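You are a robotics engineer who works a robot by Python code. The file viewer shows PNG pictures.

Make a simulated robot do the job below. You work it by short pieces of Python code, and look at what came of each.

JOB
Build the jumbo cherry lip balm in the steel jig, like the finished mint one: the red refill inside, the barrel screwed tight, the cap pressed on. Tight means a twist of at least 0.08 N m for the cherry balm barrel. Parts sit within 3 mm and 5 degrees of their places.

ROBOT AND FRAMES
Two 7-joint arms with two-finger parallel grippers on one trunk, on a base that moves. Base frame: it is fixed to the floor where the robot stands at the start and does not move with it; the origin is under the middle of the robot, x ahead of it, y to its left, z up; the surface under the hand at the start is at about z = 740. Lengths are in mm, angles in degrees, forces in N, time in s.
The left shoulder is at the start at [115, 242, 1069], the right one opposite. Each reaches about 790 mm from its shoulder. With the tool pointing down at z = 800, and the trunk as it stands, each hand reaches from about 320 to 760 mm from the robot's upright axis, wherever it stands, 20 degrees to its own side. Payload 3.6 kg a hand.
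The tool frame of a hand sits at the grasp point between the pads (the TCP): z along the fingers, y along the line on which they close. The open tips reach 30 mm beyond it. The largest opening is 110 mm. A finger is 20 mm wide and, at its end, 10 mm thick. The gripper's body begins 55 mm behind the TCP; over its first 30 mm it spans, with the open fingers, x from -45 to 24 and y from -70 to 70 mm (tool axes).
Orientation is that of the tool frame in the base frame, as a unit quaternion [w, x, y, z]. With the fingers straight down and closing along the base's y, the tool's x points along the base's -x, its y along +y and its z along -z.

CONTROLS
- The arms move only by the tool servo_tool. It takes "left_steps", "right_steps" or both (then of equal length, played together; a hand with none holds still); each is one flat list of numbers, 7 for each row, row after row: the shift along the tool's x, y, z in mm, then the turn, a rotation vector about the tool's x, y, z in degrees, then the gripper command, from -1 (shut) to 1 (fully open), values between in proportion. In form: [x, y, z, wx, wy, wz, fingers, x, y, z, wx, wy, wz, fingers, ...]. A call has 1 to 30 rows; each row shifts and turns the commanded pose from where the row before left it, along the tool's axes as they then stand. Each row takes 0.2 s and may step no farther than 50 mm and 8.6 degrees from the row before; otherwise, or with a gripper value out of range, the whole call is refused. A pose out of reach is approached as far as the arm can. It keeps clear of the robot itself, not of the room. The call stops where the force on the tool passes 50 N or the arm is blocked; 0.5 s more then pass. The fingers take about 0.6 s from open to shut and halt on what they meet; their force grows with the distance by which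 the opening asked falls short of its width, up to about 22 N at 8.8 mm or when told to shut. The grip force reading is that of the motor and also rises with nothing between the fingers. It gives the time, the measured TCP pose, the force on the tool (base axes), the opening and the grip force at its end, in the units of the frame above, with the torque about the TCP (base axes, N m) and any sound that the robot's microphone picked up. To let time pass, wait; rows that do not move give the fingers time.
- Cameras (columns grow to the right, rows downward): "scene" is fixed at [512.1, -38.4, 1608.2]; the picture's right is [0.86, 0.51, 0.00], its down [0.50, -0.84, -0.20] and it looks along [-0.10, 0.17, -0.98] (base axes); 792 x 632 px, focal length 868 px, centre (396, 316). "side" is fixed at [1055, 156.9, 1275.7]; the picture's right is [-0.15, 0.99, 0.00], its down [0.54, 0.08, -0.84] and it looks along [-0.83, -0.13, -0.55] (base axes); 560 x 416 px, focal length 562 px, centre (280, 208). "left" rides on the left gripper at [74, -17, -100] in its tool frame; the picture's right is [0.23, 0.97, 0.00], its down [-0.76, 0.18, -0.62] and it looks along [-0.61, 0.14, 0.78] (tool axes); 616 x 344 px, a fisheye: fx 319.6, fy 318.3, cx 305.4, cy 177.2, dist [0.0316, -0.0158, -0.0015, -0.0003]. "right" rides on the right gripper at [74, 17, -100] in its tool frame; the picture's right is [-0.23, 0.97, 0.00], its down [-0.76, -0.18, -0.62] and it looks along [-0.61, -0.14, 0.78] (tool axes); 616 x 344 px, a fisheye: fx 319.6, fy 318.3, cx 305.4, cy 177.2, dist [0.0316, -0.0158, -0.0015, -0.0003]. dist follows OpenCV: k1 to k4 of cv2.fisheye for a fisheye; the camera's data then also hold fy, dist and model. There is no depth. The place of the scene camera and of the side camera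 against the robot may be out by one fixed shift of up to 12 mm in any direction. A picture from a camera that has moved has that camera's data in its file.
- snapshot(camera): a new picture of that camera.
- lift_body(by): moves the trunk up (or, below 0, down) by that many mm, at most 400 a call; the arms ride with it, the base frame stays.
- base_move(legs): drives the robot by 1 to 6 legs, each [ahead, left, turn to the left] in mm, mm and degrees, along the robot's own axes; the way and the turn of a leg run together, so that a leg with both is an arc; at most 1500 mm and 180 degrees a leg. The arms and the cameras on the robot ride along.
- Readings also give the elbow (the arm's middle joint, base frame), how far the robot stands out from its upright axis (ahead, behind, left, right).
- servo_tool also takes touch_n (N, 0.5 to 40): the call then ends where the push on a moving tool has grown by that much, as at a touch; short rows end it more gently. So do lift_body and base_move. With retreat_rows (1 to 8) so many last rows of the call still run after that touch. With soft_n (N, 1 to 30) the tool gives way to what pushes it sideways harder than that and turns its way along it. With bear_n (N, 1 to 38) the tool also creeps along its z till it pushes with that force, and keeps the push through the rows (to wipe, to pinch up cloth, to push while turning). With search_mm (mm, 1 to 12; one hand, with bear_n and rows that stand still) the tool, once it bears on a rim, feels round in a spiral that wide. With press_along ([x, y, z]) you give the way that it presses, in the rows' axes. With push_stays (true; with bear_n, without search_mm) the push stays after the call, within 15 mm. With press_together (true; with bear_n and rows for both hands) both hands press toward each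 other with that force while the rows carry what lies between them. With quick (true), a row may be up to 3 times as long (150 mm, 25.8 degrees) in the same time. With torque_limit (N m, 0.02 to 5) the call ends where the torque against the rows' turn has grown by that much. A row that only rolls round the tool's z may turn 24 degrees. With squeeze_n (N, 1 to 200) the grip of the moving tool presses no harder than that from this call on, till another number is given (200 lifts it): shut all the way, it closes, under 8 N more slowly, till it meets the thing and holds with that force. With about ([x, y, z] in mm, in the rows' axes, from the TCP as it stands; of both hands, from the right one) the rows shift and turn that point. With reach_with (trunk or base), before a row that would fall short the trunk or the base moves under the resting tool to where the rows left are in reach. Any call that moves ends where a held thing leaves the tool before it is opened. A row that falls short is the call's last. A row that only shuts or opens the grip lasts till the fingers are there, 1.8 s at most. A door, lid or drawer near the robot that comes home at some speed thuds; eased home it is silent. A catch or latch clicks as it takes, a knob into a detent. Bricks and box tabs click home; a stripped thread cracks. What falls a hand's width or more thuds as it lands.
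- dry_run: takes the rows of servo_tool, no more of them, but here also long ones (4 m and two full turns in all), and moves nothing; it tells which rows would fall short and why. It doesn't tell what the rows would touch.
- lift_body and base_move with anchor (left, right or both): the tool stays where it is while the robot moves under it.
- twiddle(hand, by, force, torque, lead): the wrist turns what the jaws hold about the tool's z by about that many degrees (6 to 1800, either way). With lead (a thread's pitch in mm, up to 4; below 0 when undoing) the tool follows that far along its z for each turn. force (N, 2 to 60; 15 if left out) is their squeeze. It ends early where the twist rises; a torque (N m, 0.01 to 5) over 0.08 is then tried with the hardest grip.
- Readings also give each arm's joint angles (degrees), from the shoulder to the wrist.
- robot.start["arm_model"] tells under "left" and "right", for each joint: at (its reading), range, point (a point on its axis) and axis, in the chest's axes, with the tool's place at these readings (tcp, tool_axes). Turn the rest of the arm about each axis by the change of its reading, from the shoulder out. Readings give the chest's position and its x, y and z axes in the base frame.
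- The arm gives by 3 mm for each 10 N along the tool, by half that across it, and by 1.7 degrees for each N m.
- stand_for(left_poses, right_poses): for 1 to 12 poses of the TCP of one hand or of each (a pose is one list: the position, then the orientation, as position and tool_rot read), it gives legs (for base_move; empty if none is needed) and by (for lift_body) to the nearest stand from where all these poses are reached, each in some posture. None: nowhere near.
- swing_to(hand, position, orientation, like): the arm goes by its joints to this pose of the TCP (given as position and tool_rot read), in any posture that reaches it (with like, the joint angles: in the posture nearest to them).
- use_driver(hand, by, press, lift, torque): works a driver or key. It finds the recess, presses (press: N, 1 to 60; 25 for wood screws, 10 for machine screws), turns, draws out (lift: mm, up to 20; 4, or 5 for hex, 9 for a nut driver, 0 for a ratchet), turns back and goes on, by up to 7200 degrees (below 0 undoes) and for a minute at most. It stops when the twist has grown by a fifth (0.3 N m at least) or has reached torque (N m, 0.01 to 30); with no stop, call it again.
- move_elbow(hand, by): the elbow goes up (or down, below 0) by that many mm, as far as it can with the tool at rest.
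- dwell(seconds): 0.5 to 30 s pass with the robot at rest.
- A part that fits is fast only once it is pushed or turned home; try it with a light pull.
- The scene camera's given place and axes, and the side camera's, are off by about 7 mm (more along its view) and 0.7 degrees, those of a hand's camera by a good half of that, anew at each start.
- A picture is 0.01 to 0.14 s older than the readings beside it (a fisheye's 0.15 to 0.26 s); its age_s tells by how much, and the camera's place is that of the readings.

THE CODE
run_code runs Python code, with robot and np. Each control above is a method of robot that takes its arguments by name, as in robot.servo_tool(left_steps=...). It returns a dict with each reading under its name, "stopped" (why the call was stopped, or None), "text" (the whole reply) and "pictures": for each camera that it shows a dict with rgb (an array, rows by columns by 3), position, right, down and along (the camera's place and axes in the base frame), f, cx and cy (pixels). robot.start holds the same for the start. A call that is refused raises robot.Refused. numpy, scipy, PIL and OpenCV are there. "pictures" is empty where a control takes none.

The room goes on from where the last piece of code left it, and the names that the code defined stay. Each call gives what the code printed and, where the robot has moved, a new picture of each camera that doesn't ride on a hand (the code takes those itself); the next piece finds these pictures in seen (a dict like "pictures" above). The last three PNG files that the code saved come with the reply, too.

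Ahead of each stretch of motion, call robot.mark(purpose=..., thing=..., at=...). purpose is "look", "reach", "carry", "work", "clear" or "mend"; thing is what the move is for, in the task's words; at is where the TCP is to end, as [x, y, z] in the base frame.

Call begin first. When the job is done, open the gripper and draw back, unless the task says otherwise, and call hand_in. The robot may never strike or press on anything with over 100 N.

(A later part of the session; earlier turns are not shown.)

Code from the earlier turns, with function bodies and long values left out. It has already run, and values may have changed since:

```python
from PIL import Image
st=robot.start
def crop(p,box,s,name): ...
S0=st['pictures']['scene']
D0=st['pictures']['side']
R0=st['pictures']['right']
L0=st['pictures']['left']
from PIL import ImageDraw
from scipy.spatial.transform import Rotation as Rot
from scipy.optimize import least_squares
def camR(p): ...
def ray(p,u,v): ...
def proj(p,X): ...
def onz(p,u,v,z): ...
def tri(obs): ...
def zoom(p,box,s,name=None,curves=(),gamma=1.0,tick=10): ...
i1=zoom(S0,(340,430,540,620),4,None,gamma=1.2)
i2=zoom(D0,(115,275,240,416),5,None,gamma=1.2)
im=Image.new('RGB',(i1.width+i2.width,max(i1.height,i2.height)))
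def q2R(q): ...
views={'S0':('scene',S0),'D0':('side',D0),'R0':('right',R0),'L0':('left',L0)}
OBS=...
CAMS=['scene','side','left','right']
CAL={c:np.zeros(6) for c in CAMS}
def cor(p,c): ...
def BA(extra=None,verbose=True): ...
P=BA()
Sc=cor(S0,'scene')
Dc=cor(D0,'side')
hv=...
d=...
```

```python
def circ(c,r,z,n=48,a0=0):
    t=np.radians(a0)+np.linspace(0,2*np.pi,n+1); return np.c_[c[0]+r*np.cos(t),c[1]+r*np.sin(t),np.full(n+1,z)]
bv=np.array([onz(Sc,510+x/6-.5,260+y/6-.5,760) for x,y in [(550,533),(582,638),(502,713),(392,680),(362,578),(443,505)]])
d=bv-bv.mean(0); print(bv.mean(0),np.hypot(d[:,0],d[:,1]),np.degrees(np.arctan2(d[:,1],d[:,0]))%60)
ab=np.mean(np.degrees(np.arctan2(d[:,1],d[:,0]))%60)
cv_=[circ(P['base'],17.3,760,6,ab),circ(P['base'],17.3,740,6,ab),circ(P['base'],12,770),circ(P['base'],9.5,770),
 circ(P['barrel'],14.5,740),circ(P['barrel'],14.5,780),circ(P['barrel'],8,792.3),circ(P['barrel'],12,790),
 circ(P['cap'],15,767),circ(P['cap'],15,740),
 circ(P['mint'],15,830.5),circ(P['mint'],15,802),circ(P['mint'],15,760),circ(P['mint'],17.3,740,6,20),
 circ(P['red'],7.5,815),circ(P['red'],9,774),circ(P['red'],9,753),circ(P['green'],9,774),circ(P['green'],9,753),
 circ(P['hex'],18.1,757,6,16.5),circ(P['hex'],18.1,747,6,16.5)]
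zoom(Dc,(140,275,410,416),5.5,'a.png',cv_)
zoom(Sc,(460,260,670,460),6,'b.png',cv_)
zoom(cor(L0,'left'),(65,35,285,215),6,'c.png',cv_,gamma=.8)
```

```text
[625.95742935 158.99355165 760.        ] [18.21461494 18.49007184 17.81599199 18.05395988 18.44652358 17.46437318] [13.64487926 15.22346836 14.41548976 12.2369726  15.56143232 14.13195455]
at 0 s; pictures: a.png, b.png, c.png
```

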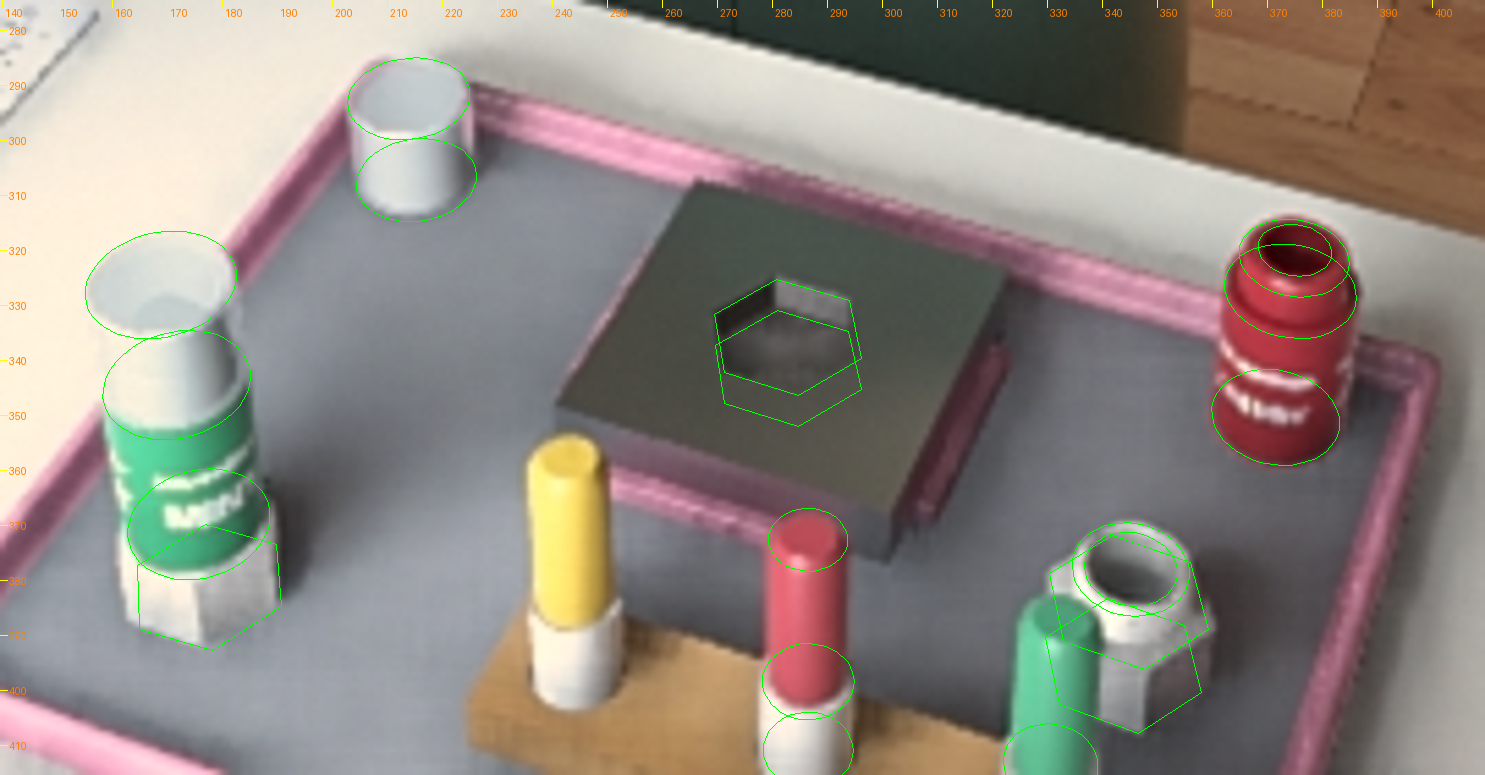

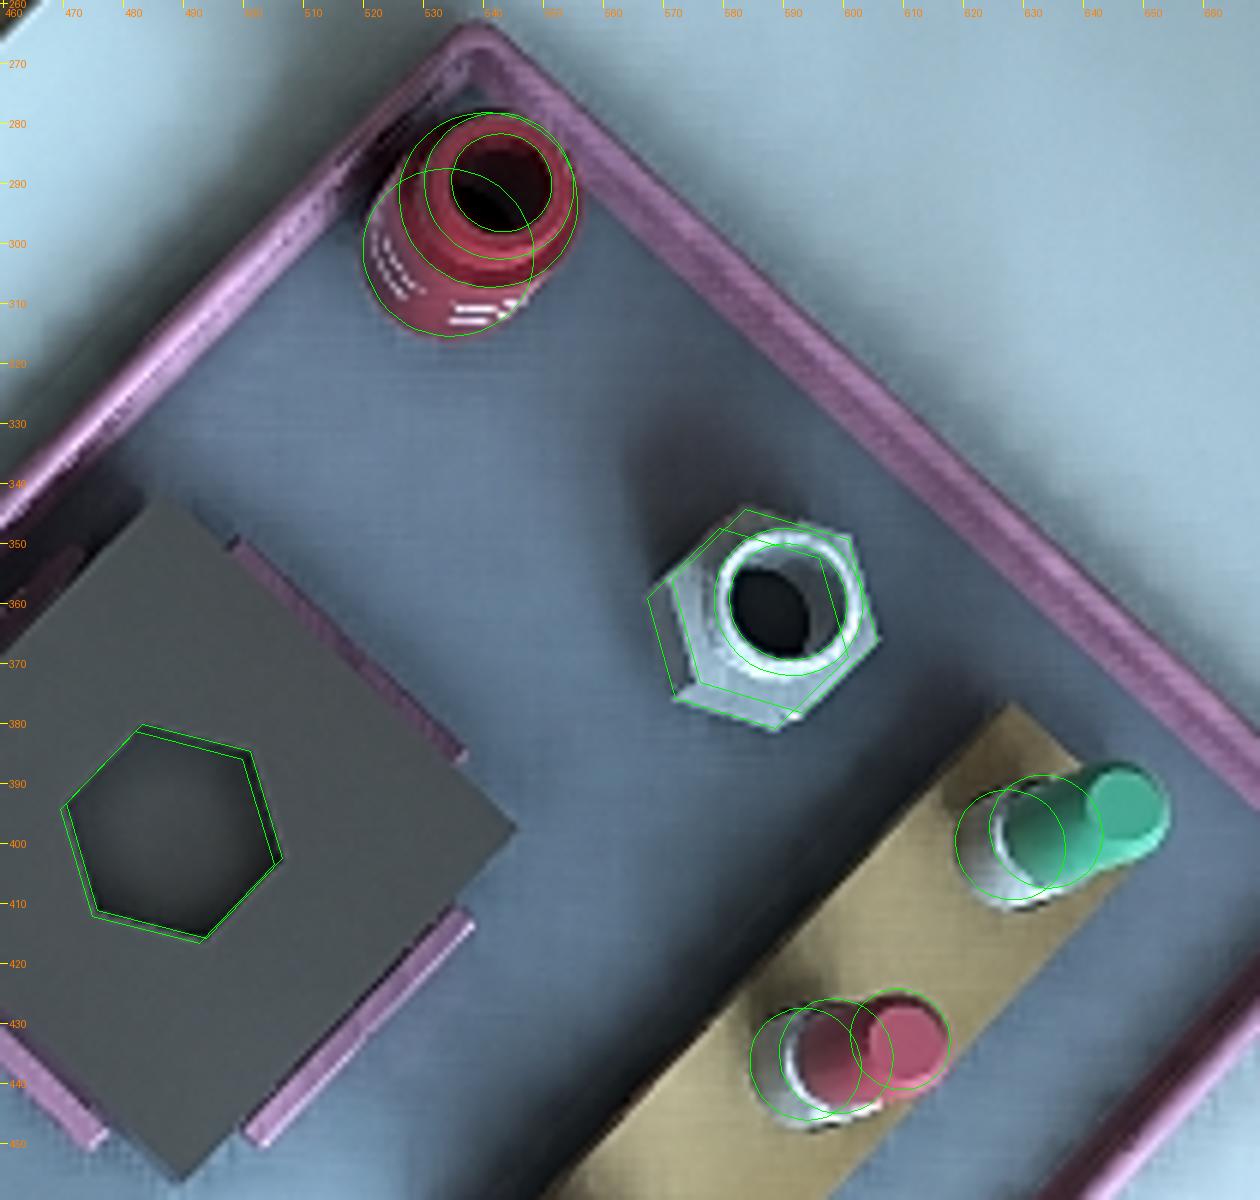

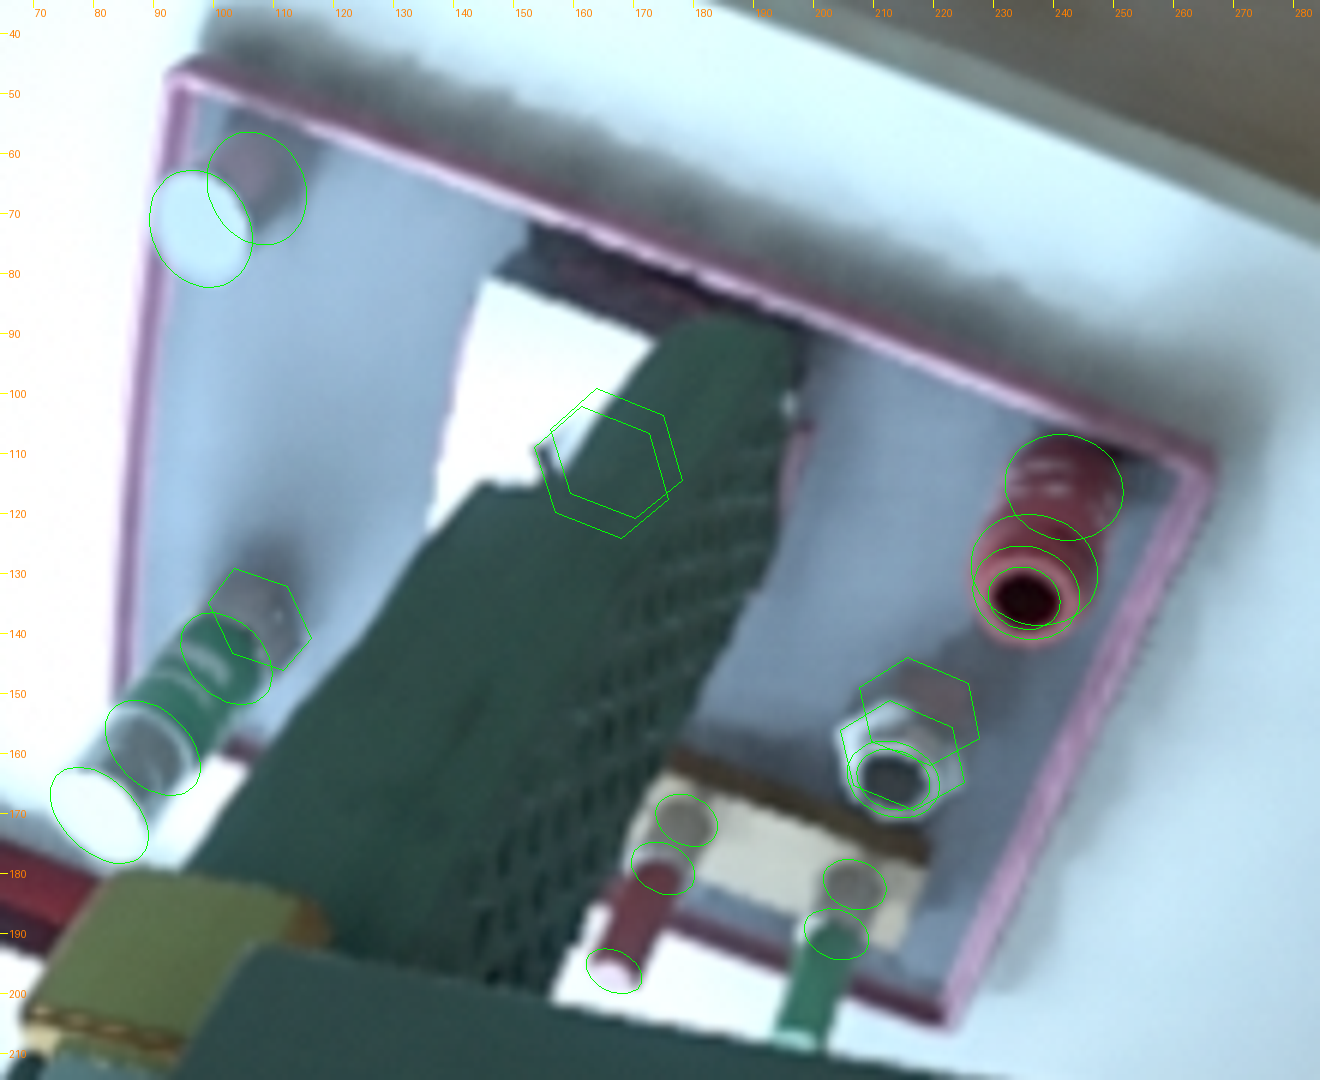

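```python
from scipy.spatial.transform import Slerp
RD=np.diag([-1.,1,-1])
def Rz(a): return Rot.from_euler('z',a,degrees=True).as_matrix()
def g(w): return float(np.clip(w/55.-1,-1,1))
last=dict(st)
GW={'left':110.}
def pose(r=None,h='left'):
    r=r or last; return np.array(r[h+'_position'],float),q2R(r[h+'_tool_rot'])
def yawof(R): return np.degrees(np.arctan2(-R[0,1],R[1,1]))
def rows_from(p0,R0_,poses):
    out=[];p,R=p0,R0_
    for q,Q,w in poses:
        out+=list(R.T@(q-p))+list(np.degrees(Rot.from_matrix(R.T@Q).as_rotvec()))+[g(w)]
        p,R=q,Q
    return [float(x) for x in out]
def path(p0,R0_,way,R1,w0,w1,step=35,rad=25,nmin=2):
    pts=[np.array(p0,float)]+[np.array(w,float) for w in way]
    dense=[pts[0]]
    for i in range(1,len(pts)-1):
        a,b,c=pts[i-1],pts[i],pts[i+1]
        ra=min(rad,np.linalg.norm(a-b)/2); rc=min(rad,np.linalg.norm(c-b)/2)
        A=b+(a-b)/np.linalg.norm(a-b)*ra; C=b+(c-b)/np.linalg.norm(c-b)*rc
        for t in np.linspace(0,1,12): dense.append((1-t)**2*A+2*t*(1-t)*b+t*t*C)
    dense.append(pts[-1]); dense=np.array(dense)
    s=np.r_[0,np.cumsum(np.linalg.norm(np.diff(dense,axis=0),axis=1)+1e-9)]
    return dense,s
def plan(way,yaw,w1=None,step=35,rad=25,nmin=2,turn=(0,1),grip=(0,1),start=None):
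    p0,R0_=start or pose(); w0=GW['left']; w1=w0 if w1 is None else w1
    R1=R0_ if yaw is None else (Rz(yaw)@RD if np.isscalar(yaw) else yaw)
    dense,s=path(p0,R0_,way,R1,w0,w1,rad=rad)
    sl=Slerp([0,1],Rot.from_matrix([R0_,R1]))
    for n in range(nmin,31):
        t=np.arange(1,n+1)/n; e=.35*t+.65*(1-np.cos(np.pi*t))/2
        ps=[(np.array([np.interp(k*s[-1],s,dense[:,j]) for j in range(3)]),sl(np.clip((k-turn[0])/(turn[1]-turn[0]),0,1)).as_matrix(),w0+(w1-w0)*np.clip((k-grip[0])/(grip[1]-grip[0]),0,1)) for k in e]
        r=rows_from(p0,R0_,ps); a=np.array(r).reshape(-1,7)
        if np.linalg.norm(a[:,:3],axis=1).max()<=step and np.linalg.norm(a[:,3:6],axis=1).max()<=8.3: break
    return r,w1
def show(r):
    global last
    last=r; p,R=pose(r)
    print('t',r.get('clock'),'stop:',r['stopped'],'p',p,'yaw %.1f'%yawof(R),'tilt',np.degrees(R[:2,2]).round(2),'F',r['left_force'],'T',r['left_ft_torque'],'w',r['left_grip_width'],'gf',r['left_grasp_force'],'J',r['left_joint angles'])
    return r
def go(way,yaw=None,w=None,step=35,rad=25,nmin=2,turn=(0,1),grip=(0,1),**kw):
    rows,w1=plan(way,yaw,w,step,rad,nmin,turn,grip); GW['left']=w1
    return show(robot.servo_tool(left_steps=rows,**kw))
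p0,Rr=pose()
tour=[((626.5,158.8,845),14.5),((626.5,158.8,783),14.5),((560,77,830),16.5),((560,77,790),16.5),((667,98,870),16.5),((667,98,795),16.5),((560,77,850),16.5),((552,189,790),16.5),((560,77,890),16.5),((560,77,815),16.5),((560,77,815),-45),((505,-25,860),-14),((505,-25,780),-14),((560,77,870),-14)]
print(robot.dry_run(left_steps=rows_from(p0,Rr,[(np.array(p,float),Rz(y)@RD,60) for p,y in tour]))['text'])
```

```text
every row is in reach
at 0 s; pictures: scene, side
```

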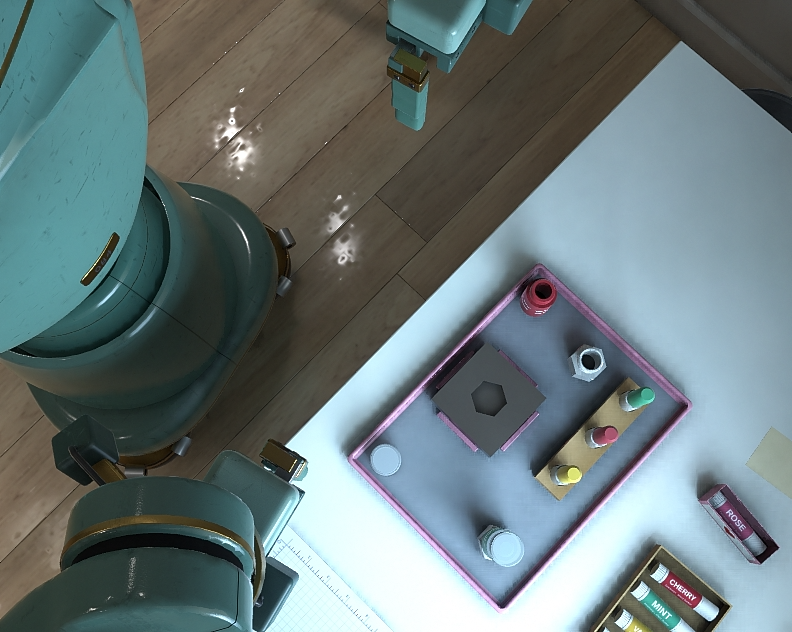

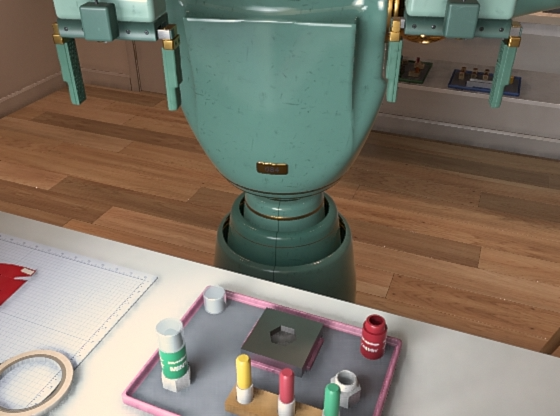

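```python
robot.mark(purpose='reach',thing='white hex base of the cherry balm',at=[626.5,158.8,783])
r=go([(626.5,158.8,870),(626.5,158.8,830)],14.5,54,step=45,rad=40,turn=(0,.85),grip=(0,.8))
L1=robot.snapshot(camera='left')['pictures']['left']
print(r['text'])
Lc=cor(L1,'left')
zoom(Lc,(0,0,616,344),2.4,'a.png',cv_,tick=50)
```

```text
t 3.5 stop: None p [626.5 159.8 831. ] yaw 14.4 tilt [ 0.01 -0.11] F [0.5, 0.1, 0.2] T [0.05, -0.01, 0.01] w 54.4 gf 0.0 J [101.4, 25.5, -92.2, 72.2, 119.8, -102.5, 93.1]
clock: 3.5
left_position: [626.5, 159.8, 831.0]
left_tool_rot: [0.0, -0.125, 0.992, -0.001]
left_force: [0.5, 0.1, 0.2]
left_ft_torque: [0.05, -0.01, 0.01]
left_grip_width: 54.4
left_grasp_force: 0.0
left_joint angles: [101.4, 25.5, -92.2, 72.2, 119.8, -102.5, 93.1]
left_elbow: [407.4, 352.8, 1046.2]
right_position: [457.9, -129.8, 1045.7]
right_tool_rot: [-0.001, 0.0, 1.0, 0.001]
right_force: [0.0, 0.0, -0.7]
right_ft_torque: [0.02, 0.0, -0.01]
right_grip_width: 110.2
right_grasp_force: 0.0
right_joint angles: [138.5, 34.6, -98.5, 108.8, -97.5, 111.9, -143.9]
right_elbow: [345.4, -394.9, 1214.7]
left joints allow a turn about the tool's z of: [280.0, -100.0]
trunk travel left (down, up): [-188.0, 576.0]
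robot x, y, heading: [0.8, 1.1, 0.0]
stands out: [679.0, 270.0, 417.0, 459.0]
chest position: [96.6, -0.3, 1075.7]
chest axes: [[0.9638, 0.0, -0.2667], [0.0, 1.0, -0.0001], [0.2667, 0.0001, 0.9638]]
at 3 s; pictures: scene, side, a.png
```

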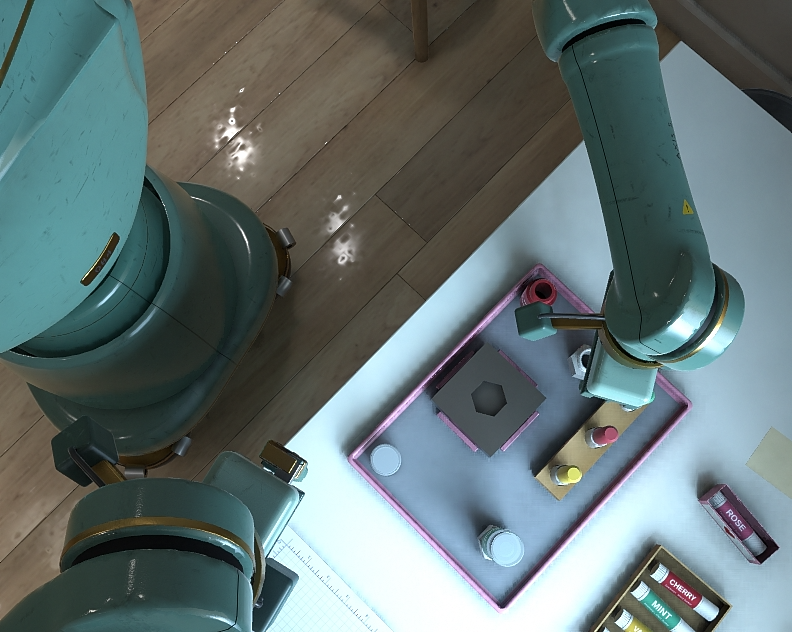

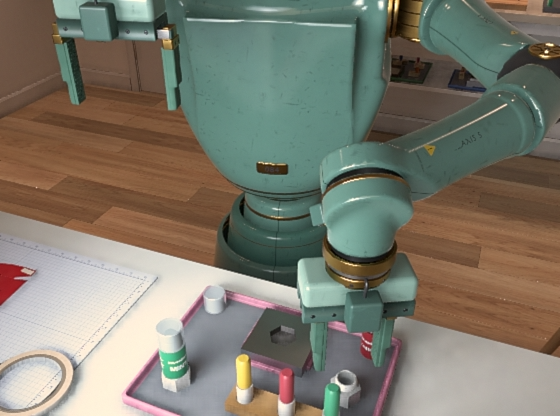

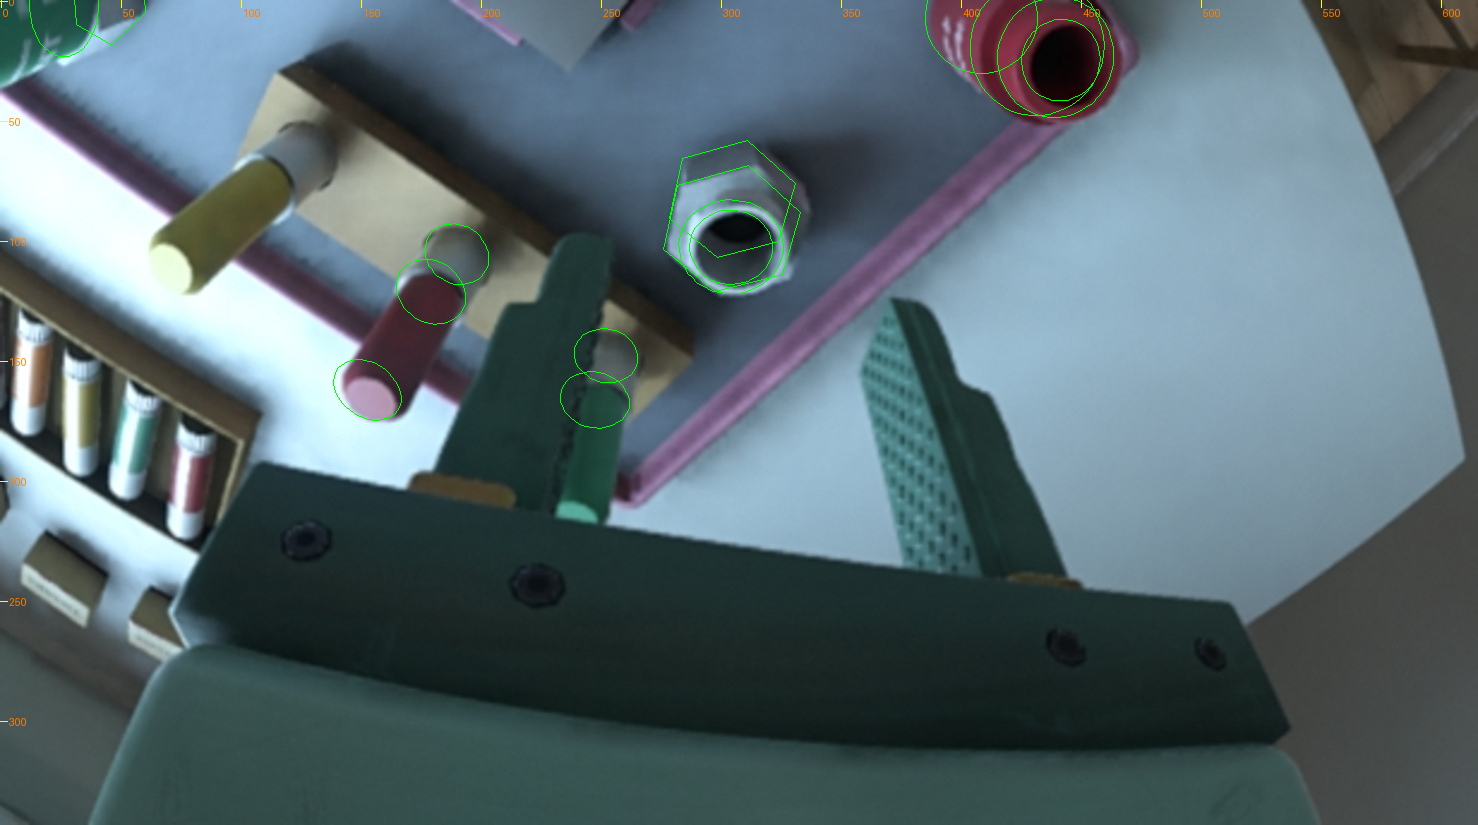

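```python
def fingers(r,h='left',hw=10):
    p,R=pose(r,h); w=r[h+'_grip_width']/2; out=[]
    for s in(-1,1):
        out.append(p+np.array([[hw,s*w,-30],[hw,s*w,30],[-hw,s*w,30],[-hw,s*w,-30]])@R.T)
        out.append(p+np.array([[hw,s*w,30],[hw,s*(w+10),30],[-hw,s*(w+10),30],[-hw,s*w,30]])@R.T)
    return out
r1=r; D1=seen['side']; S1=seen['scene']
zoom(Lc,(210,10,480,180),5.5,'a.png',fingers(r1),gamma=.7)
zoom(Lc,(50,10,260,190),6,'b.png',gamma=.8)
zoom(cor(D1,'side'),(290,300,410,416),9,'c.png',fingers(r1),gamma=.8)
p,R=pose(r1); print((L1['position']-p)@R, camR(L1)@R); p,R=pose(st); print((L0['position']-p)@R,camR(L0)@R)
```

```text
[ 72.59015595 -16.71227761 -99.64887875] [[ 0.22744102  0.97376648  0.00102433]
 [-0.7638567   0.17907234 -0.62004765]
 [-0.60386965  0.14023515  0.78467224]]
[ 73.  -15.7 -99.4] [[ 0.2275  0.9737  0.0017]
 [-0.7614  0.1789 -0.623 ]
 [-0.607   0.1404  0.7822]]
at 3 s; pictures: a.png, b.png, c.png
```

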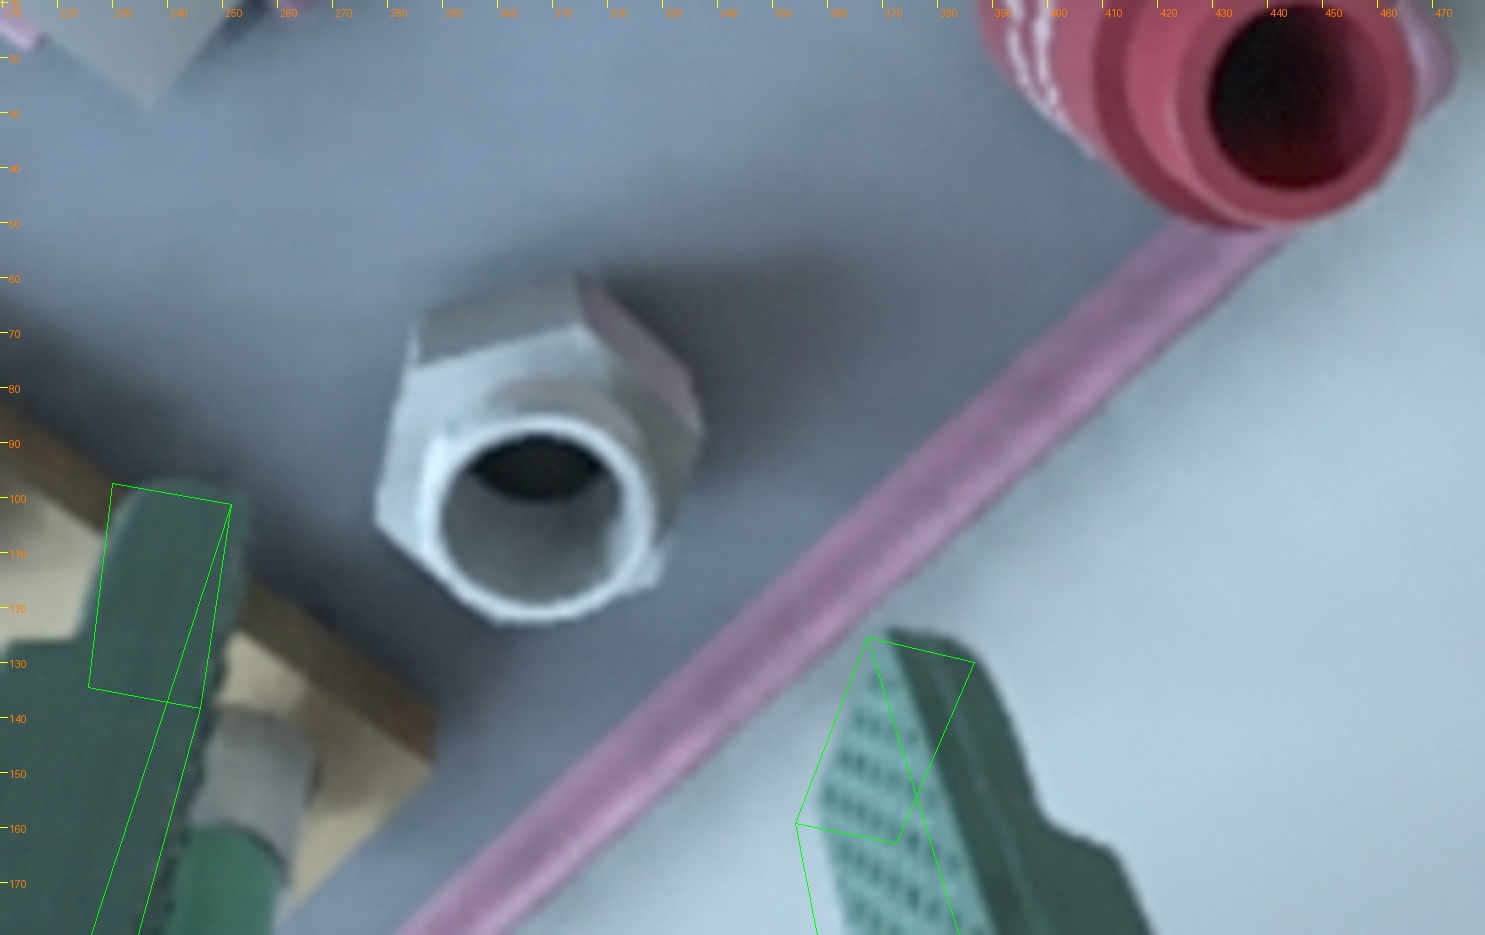

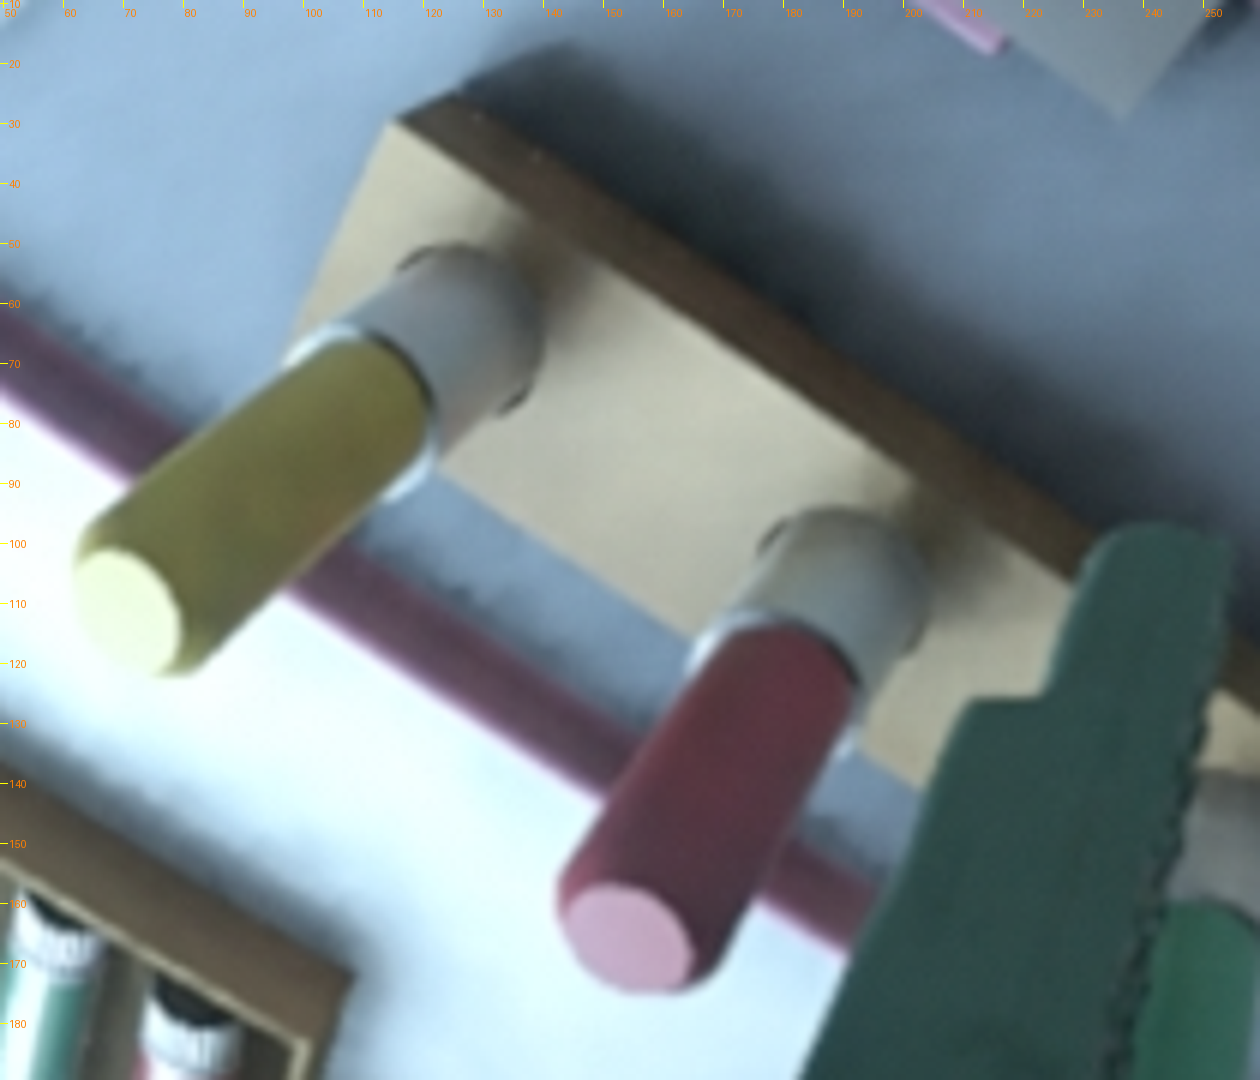

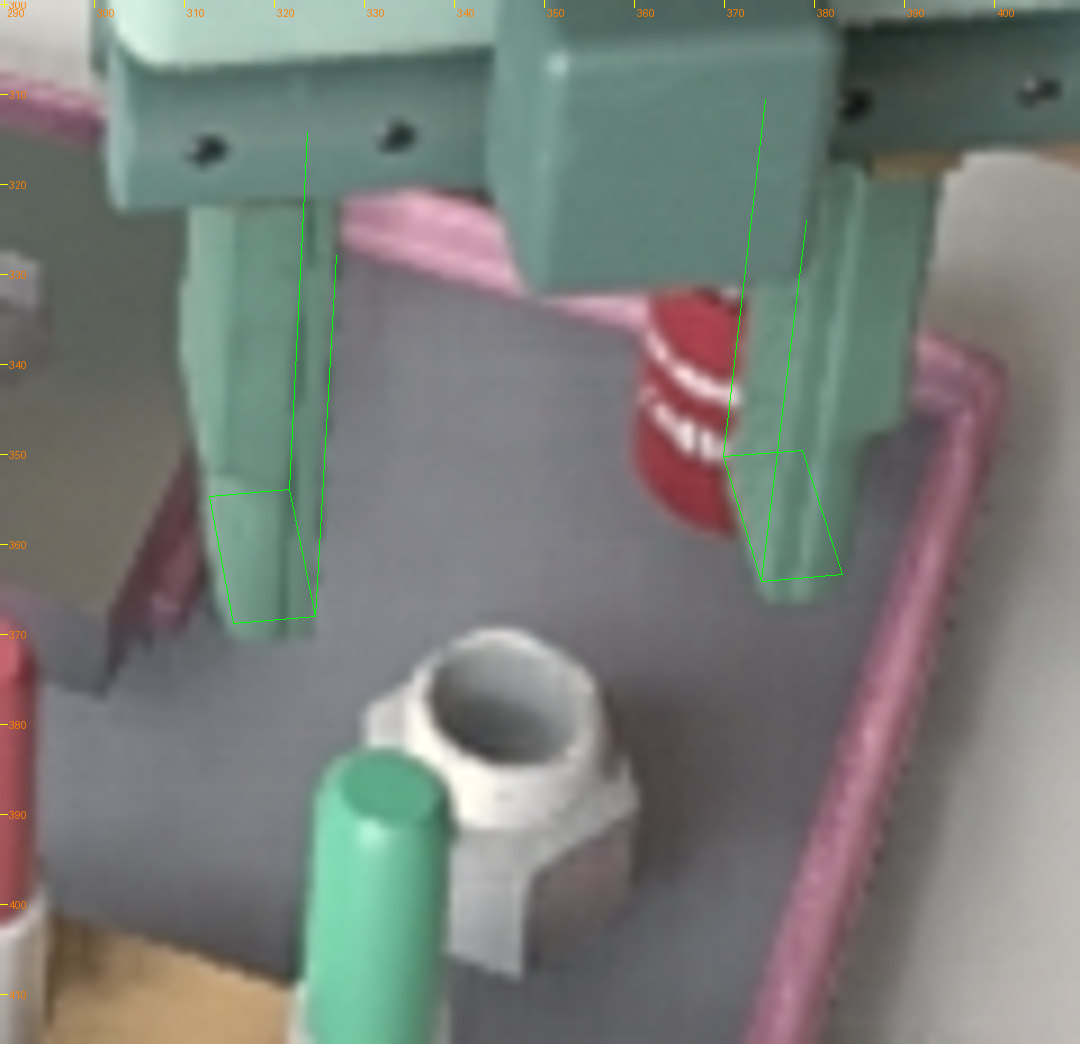

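```python
def px(box,s,x,y): return (box[0]+x/s-.5,box[1]+y/s-.5)
views['L1']=('left',L1)
A=lambda x,y:px((210,10),5.5,x,y); B=lambda x,y:px((50,10),6,x,y)
OBS['base']['L1']=A(535,520); OBS['barrel']['L1']=A(1296,97); OBS['red']['L1']=B(628,938); OBS['jR']['L1']=A(149,110)
FING=[('L1',r1,(1,1),A(885,628)),('L1',r1,(-1,1),A(815,800)),('L1',r1,(1,-1),A(251,492)),
      ('L0',st,(1,1),(418.8,135.9)),('L0',st,(-1,1),(405.9,164)),
      ('D0',r1,(-1,-1),(324.3,370.2)),('D0',r1,(-1,1),(374.2,366.5))]
VP={}
def BA(verbose=True,extra=None):
    names=list(OBS); hv=[v for v in views if views[v][0] in('left','right')]
    X0=[tri([(cor(views[v][1],views[v][0]),*uv[:2]) for v,uv in OBS[n].items()])[0] for n in names]
    o=25+6*len(hv)
    def unpack(x):
        cal={c:x[6*i:6*i+6] for i,c in enumerate(CAMS)}
        vp={v:x[25+6*i:31+6*i] for i,v in enumerate(hv)}
        P=dict(zip(names,x[o:].reshape(-1,3)))
        cv={v:cor(p,cal[c]+vp.get(v,0)) for v,(c,p) in views.items()}
        return cal,vp,P,cv
    def fres(x,cv):
        out=[]
        for v,rr,(sx,sy),uv in FING:
            h='right' if v[0]=='R' else 'left'
            p,R=pose(rr,h); X=p+R@np.array([sx*x[24],sy*rr[h+'_grip_width']/2,30]); out.append(proj(cv[v],X)[0]-uv)
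        return np.array(out)
    def res(x):
        cal,vp,P,cv=unpack(x); r=[]
        for n in names:
            for v,uv in OBS[n].items():
                r+=list((proj(cv[v],P[n])[0]-uv[:2])/(1.0 if n[0]=='t' else 0.4))
        r+=list(fres(x,cv).ravel()/.8)+[(x[24]-9.7)/.5]
        for c in CAMS:
            s=(8,.5) if c in('scene','side') else (2.5,.3)
            r+=list(cal[c][:3]/s[0])+list(cal[c][3:]/s[1])
        for v in hv: r+=list(vp[v][:3]/.4)+list(vp[v][3:]/.1)
        zs=np.array([P[k][2] for k in('jT','jR','jB','jL','hex')]); r+=list((zs-zs.mean())/.2)
        if extra: r+=list(extra(P,cal,cv))
        return np.array(r)
    s=least_squares(res,np.r_[np.concatenate([CAL[c] for c in CAMS]),10,np.zeros(6*len(hv)),np.ravel(X0)])
    cal,vp,P,cv=unpack(s.x); CAL.update(cal); VP.update(cv)
    sd=np.sqrt(np.diag(np.linalg.inv(s.jac.T@s.jac)))
    if verbose:
        for i,c in enumerate(CAMS): print(c,CAL[c].round(2),sd[6*i:6*i+6].round(2))
        print('hw',s.x[24],'fing',fres(s.x,cv).round(1).tolist()); print({v:vp[v].round(2).tolist() for v in vp})
        for i,n in enumerate(names):
            print(n,P[n].round(1),sd[o+3*i:o+3+3*i].round(1),{v:tuple((proj(cv[v],P[n])[0]-uv[:2]).round(1).tolist()) for v,uv in OBS[n].items()})
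    return P
P=BA()
for z in (760,762,764):
    q=np.array([onz(VP['L1'],*A(x,y),z) for x,y in[(412,368),(585,322),(704,428),(657,580),(374,522)]]); d=q-P['base']
    print(z,np.hypot(d[:,0],d[:,1]).round(1),(np.degrees(np.arctan2(d[:,1],d[:,0]))%60).round(1))
```

```text
scene [ 6.34 14.12  4.44  0.23 -0.4   0.1 ] [4.17 4.2  2.4  0.28 0.28 0.19]
side [-1.22  0.03 -2.24 -0.39  0.36 -0.3 ] [2.55 2.83 2.13 0.25 0.21 0.23]
left [-2.7   1.04 -2.62  0.13 -0.19 -0.01] [0.56 0.55 0.73 0.15 0.14 0.17]
right [ 2.58  0.14 -0.17  0.12 -0.22 -0.12] [1.66 1.74 1.72 0.22 0.2  0.2 ]
hw 9.355429087260154 fing [[-0.6, -0.1], [-0.2, -0.1], [1.0, 0.6], [0.6, -0.6], [-1.0, 0.5], [0.1, -0.4], [-0.3, -0.7]]
{'R0': [0.07, 0.0, -0.0, 0.01, -0.02, -0.01], 'L0': [-0.14, 0.02, 0.1, 0.02, -0.02, 0.02], 'L1': [0.07, 0.0, -0.17, -0.01, -0.0, -0.02]}
jT [532.4 125.4 761.5] [0.5 0.5 0.8] {'S0': (0.4, 0.3), 'D0': (-0.0, -0.6), 'R0': (0.2, -0.1)}
jR [608.9 106.9 761.7] [0.4 0.4 0.8] {'S0': (0.3, -0.0), 'D0': (-0.3, 0.2), 'R0': (-0.1, -0.0), 'L1': (0.1, -0.2)}
jB [589.5  29.4 761.7] [0.6 0.6 0.8] {'S0': (-0.0, -0.4), 'D0': (-0.5, 0.2)}
jL [513.7  48.7 761.6] [0.6 0.6 0.8] {'S0': (0.2, 0.1), 'D0': (0.3, -0.3), 'R0': (-0.4, -0.0), 'L0': (0.3, -0.0)}
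hex [561.4  77.7 761.6] [0.5 0.5 0.8] {'S0': (-0.1, -0.1), 'R0': (-0.1, 0.2)}
barrel [553.4 188.8 796.3] [0.4 0.4 0.7] {'S0': (0.1, -0.2), 'D0': (0.1, 0.2), 'R0': (-0.1, 0.2), 'L0': (-0.3, 0.0), 'L1': (0.1, -0.1)}
base [627.  158.6 774.3] [0.4 0.3 0.7] {'S0': (-0.2, -0.2), 'D0': (-0.1, 0.1), 'R0': (-0.2, 0.1), 'L0': (0.0, -0.1), 'L1': (-0.0, 0.1)}
green [679.2 146.3 820. ] [0.5 0.4 0.8] {'S0': (-0.1, 0.3), 'D0': (0.1, 0.1), 'R0': (0.4, -0.1)}
red [667.3  98.2 820.3] [0.5 0.4 0.6] {'S0': (-0.3, -0.1), 'D0': (0.3, 0.2), 'L0': (0.1, 0.1), 'L1': (-0.2, 0.0)}
cap [506.2 -24.3 771.6] [0.7 0.7 1.2] {'S0': (-0.2, 0.0), 'D0': (0.2, 0.4), 'R0': (0.2, -0.1), 'L0': (-0.4, 0.1)}
mint [635.7 -36.9 834.4] [0.8 0.7 1. ] {'S0': (0.1, 0.2), 'D0': (0.0, -0.2), 'L0': (0.3, -0.2)}
tL [475.6 -40.5 751.6] [1.  1.  2.5] {'S0': (-0.3, 0.6), 'R0': (0.8, 0.1), 'L0': (0.2, -0.3)}
tT [538.6 221.8 751.6] [0.8 0.8 1.5] {'S0': (-0.7, 0.0), 'D0': (-0.1, 0.3), 'R0': (0.2, -0.0), 'L0': (0.3, 0.8)}
tB [669.8 -87.2 754.2] [1.2 1.1 2.1] {'S0': (-0.0, 0.2), 'D0': (0.3, -0.0)}
760 [16.8 16.9 18.4 19.4 18.6] [16.4  9.9 11.4 11.9 18.8]
762 [17.2 17.5 18.4 18.6 18.1] [14.2 10.8 14.  13.7 16.3]
764 [17.6 18.2 18.4 17.8 17.6] [12.2 11.6 16.7 15.8 13.6]
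at 3 s; pictures: none, as the robot has not moved
```

```python
def grip(w,n=1,**kw):
    GW['left']=w
    return show(robot.servo_tool(left_steps=[0,0,0,0,0,0,g(w)]*n,**kw))
def snap(name):
    s=robot.snapshot(camera='left'); views[name]=('left',s['pictures']['left']); return cor(s['pictures']['left'],'left')
r=go([(627,158.6,787)],14.2,48,step=18)
r2=grip(0,squeeze_n=20)
Lc=snap('L2')
zoom(Lc,(200,60,430,230),6,'a.png',fingers(r2)+[circ(P['base'],9.5,774.3),circ(P['base'],17.3,764.5,6,14.2)],gamma=.7)
zoom(Lc,(0,0,616,344),2.4,'b.png',tick=50,gamma=.8)
```

```text
t 4.6 stop: None p [625.  159.5 787.2] yaw 14.4 tilt [-0.1  -0.13] F [-0.5, 0.0, -0.9] T [-0.01, 0.03, 0.01] w 49.0 gf 0.0 J [96.5, 24.5, -92.4, 70.0, 114.5, -97.8, 90.3]
t 5.2 stop: None p [626.4 159.  787.1] yaw 14.5 tilt [0. 0.] F [0.3, 0.0, -0.1] T [0.0, -0.01, -0.01] w 30.3 gf 21.9 J [96.7, 24.5, -92.4, 70.2, 114.3, -97.8, 90.6]
at 5 s; pictures: scene, side, a.png, b.png
```

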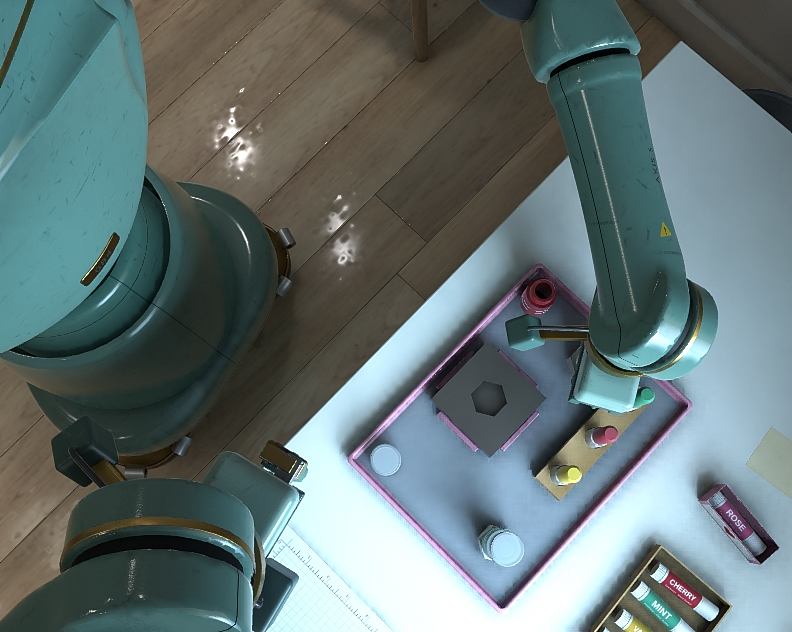

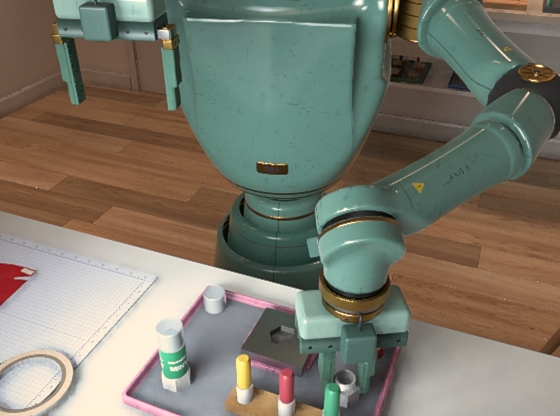

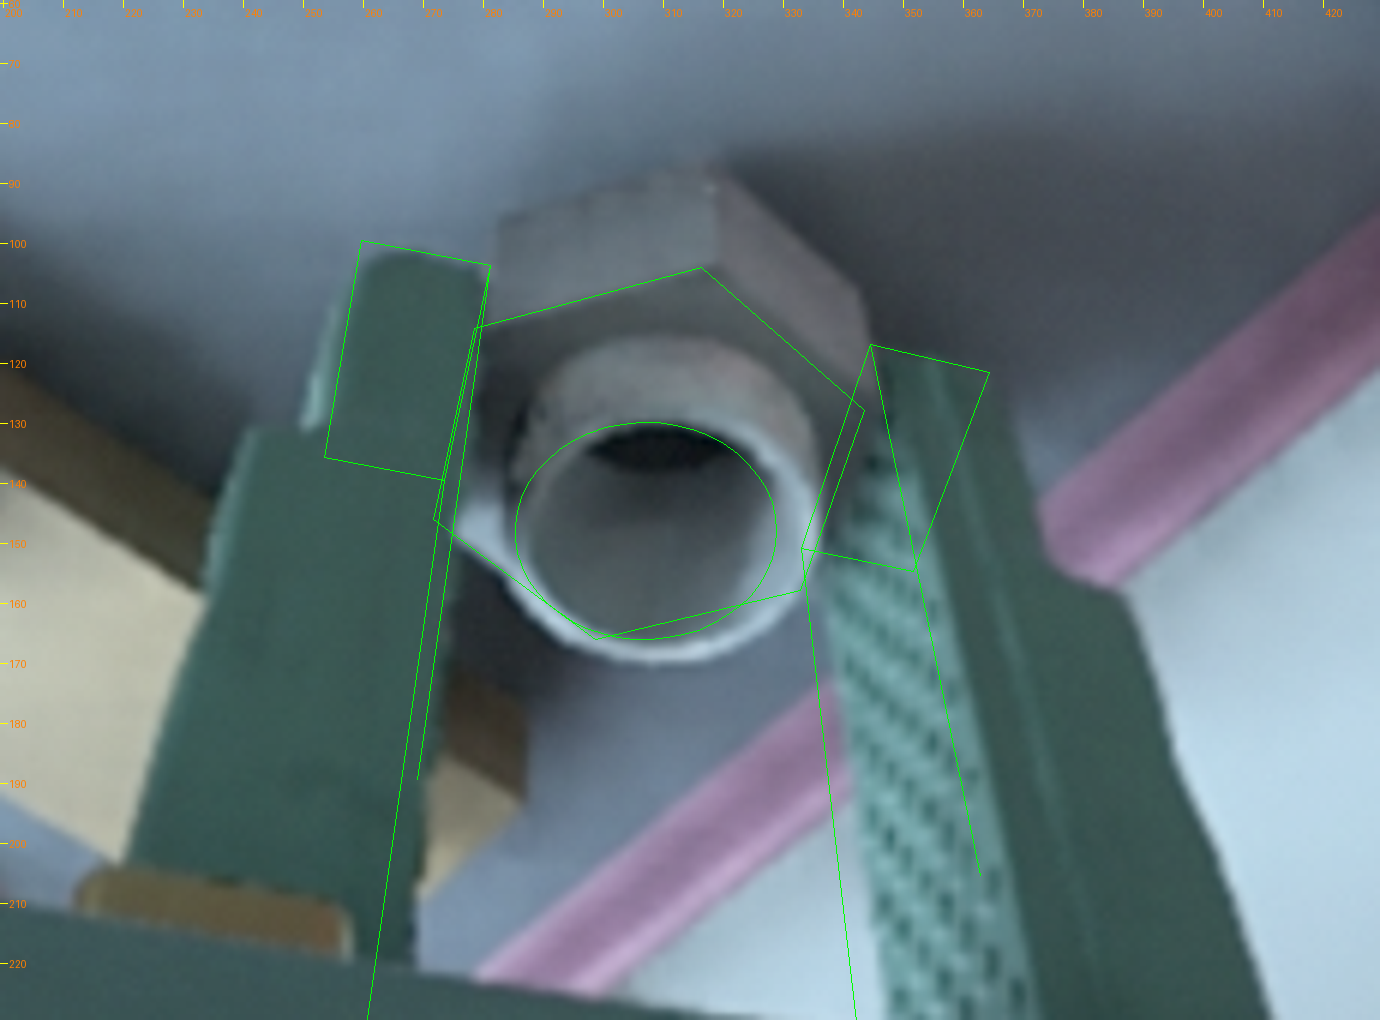

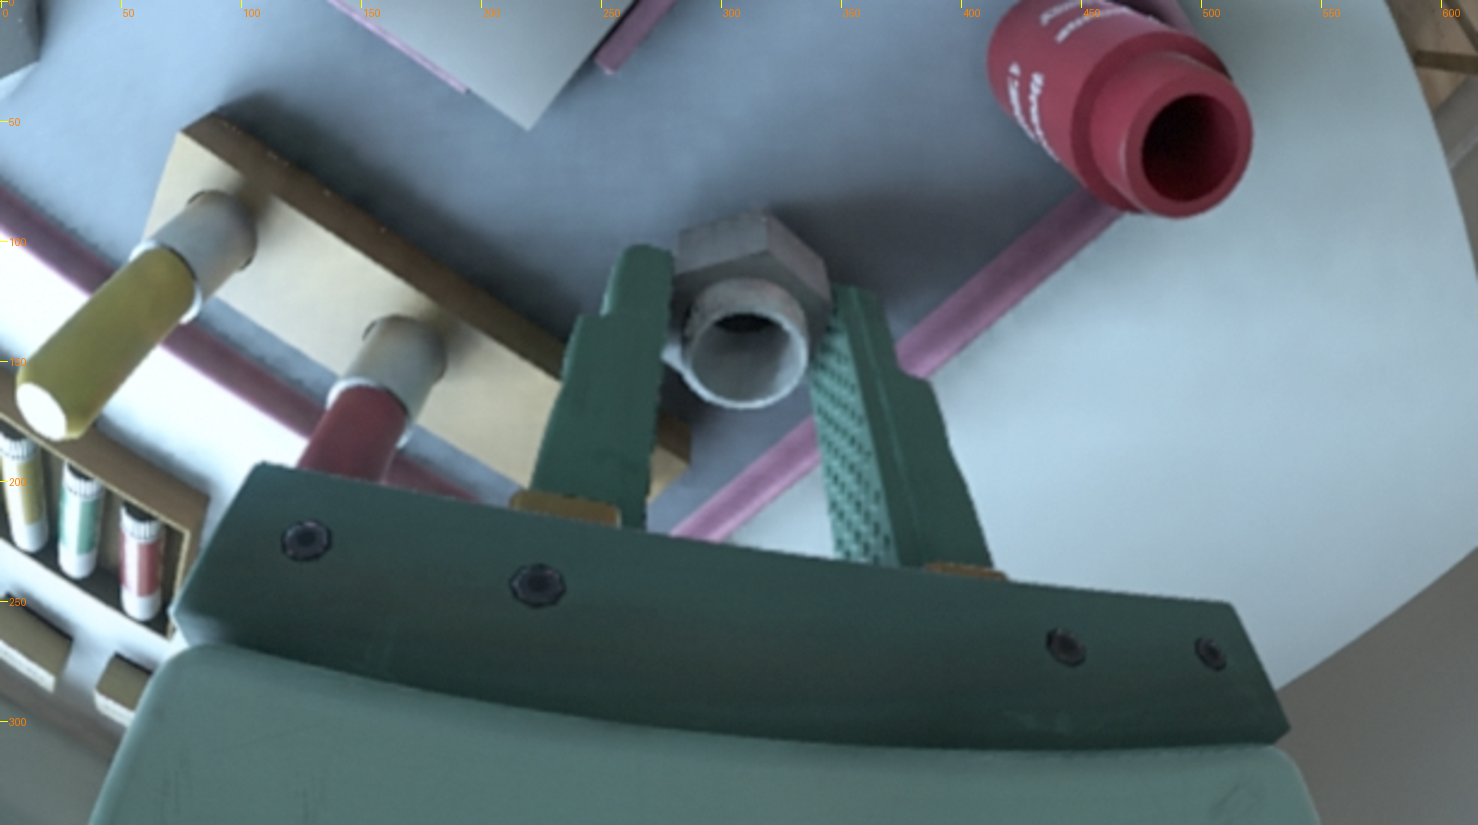

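```python
robot.mark(purpose='carry',thing='white hex base into the steel jig',at=[561,77.7,794])
r=go([(626.4,159,832),(561,77.7,832),(561,77.7,820)],16.5,step=25,rad=25)
s=robot.snapshot(camera='left'); print(s.keys()); 
r3=show(s) if 'left_position' in s else r
Lc=snap('L3')
J=np.array([P[k] for k in('jT','jR','jB','jL','jT')])
zoom(Lc,(190,0,430,180),6,'a.png',[circ(P['hex'],18.05,761.6,6,16.5),J],gamma=.7)
zoom(Lc,(0,0,616,344),2.4,'b.png',[P[k][None] for k in P],tick=50,gamma=.8)
zoom(cor(seen['side'],'side'),(230,280,340,380),9,'c.png',fingers(r3),gamma=.8)
```

```text
t 7.2 stop: None p [561.8  76.8 818.8] yaw 16.2 tilt [-0.36  0.06] F [0.3, 0.8, -0.4] T [0.0, 0.02, 0.02] w 30.3 gf 21.9 J [102.1, 20.6, -95.9, 85.9, 118.2, -99.8, 112.5]
dict_keys(['stopped', 'text', 'taken', 'pictures'])
at 7 s; pictures: scene, side, a.png, b.png, c.png
```

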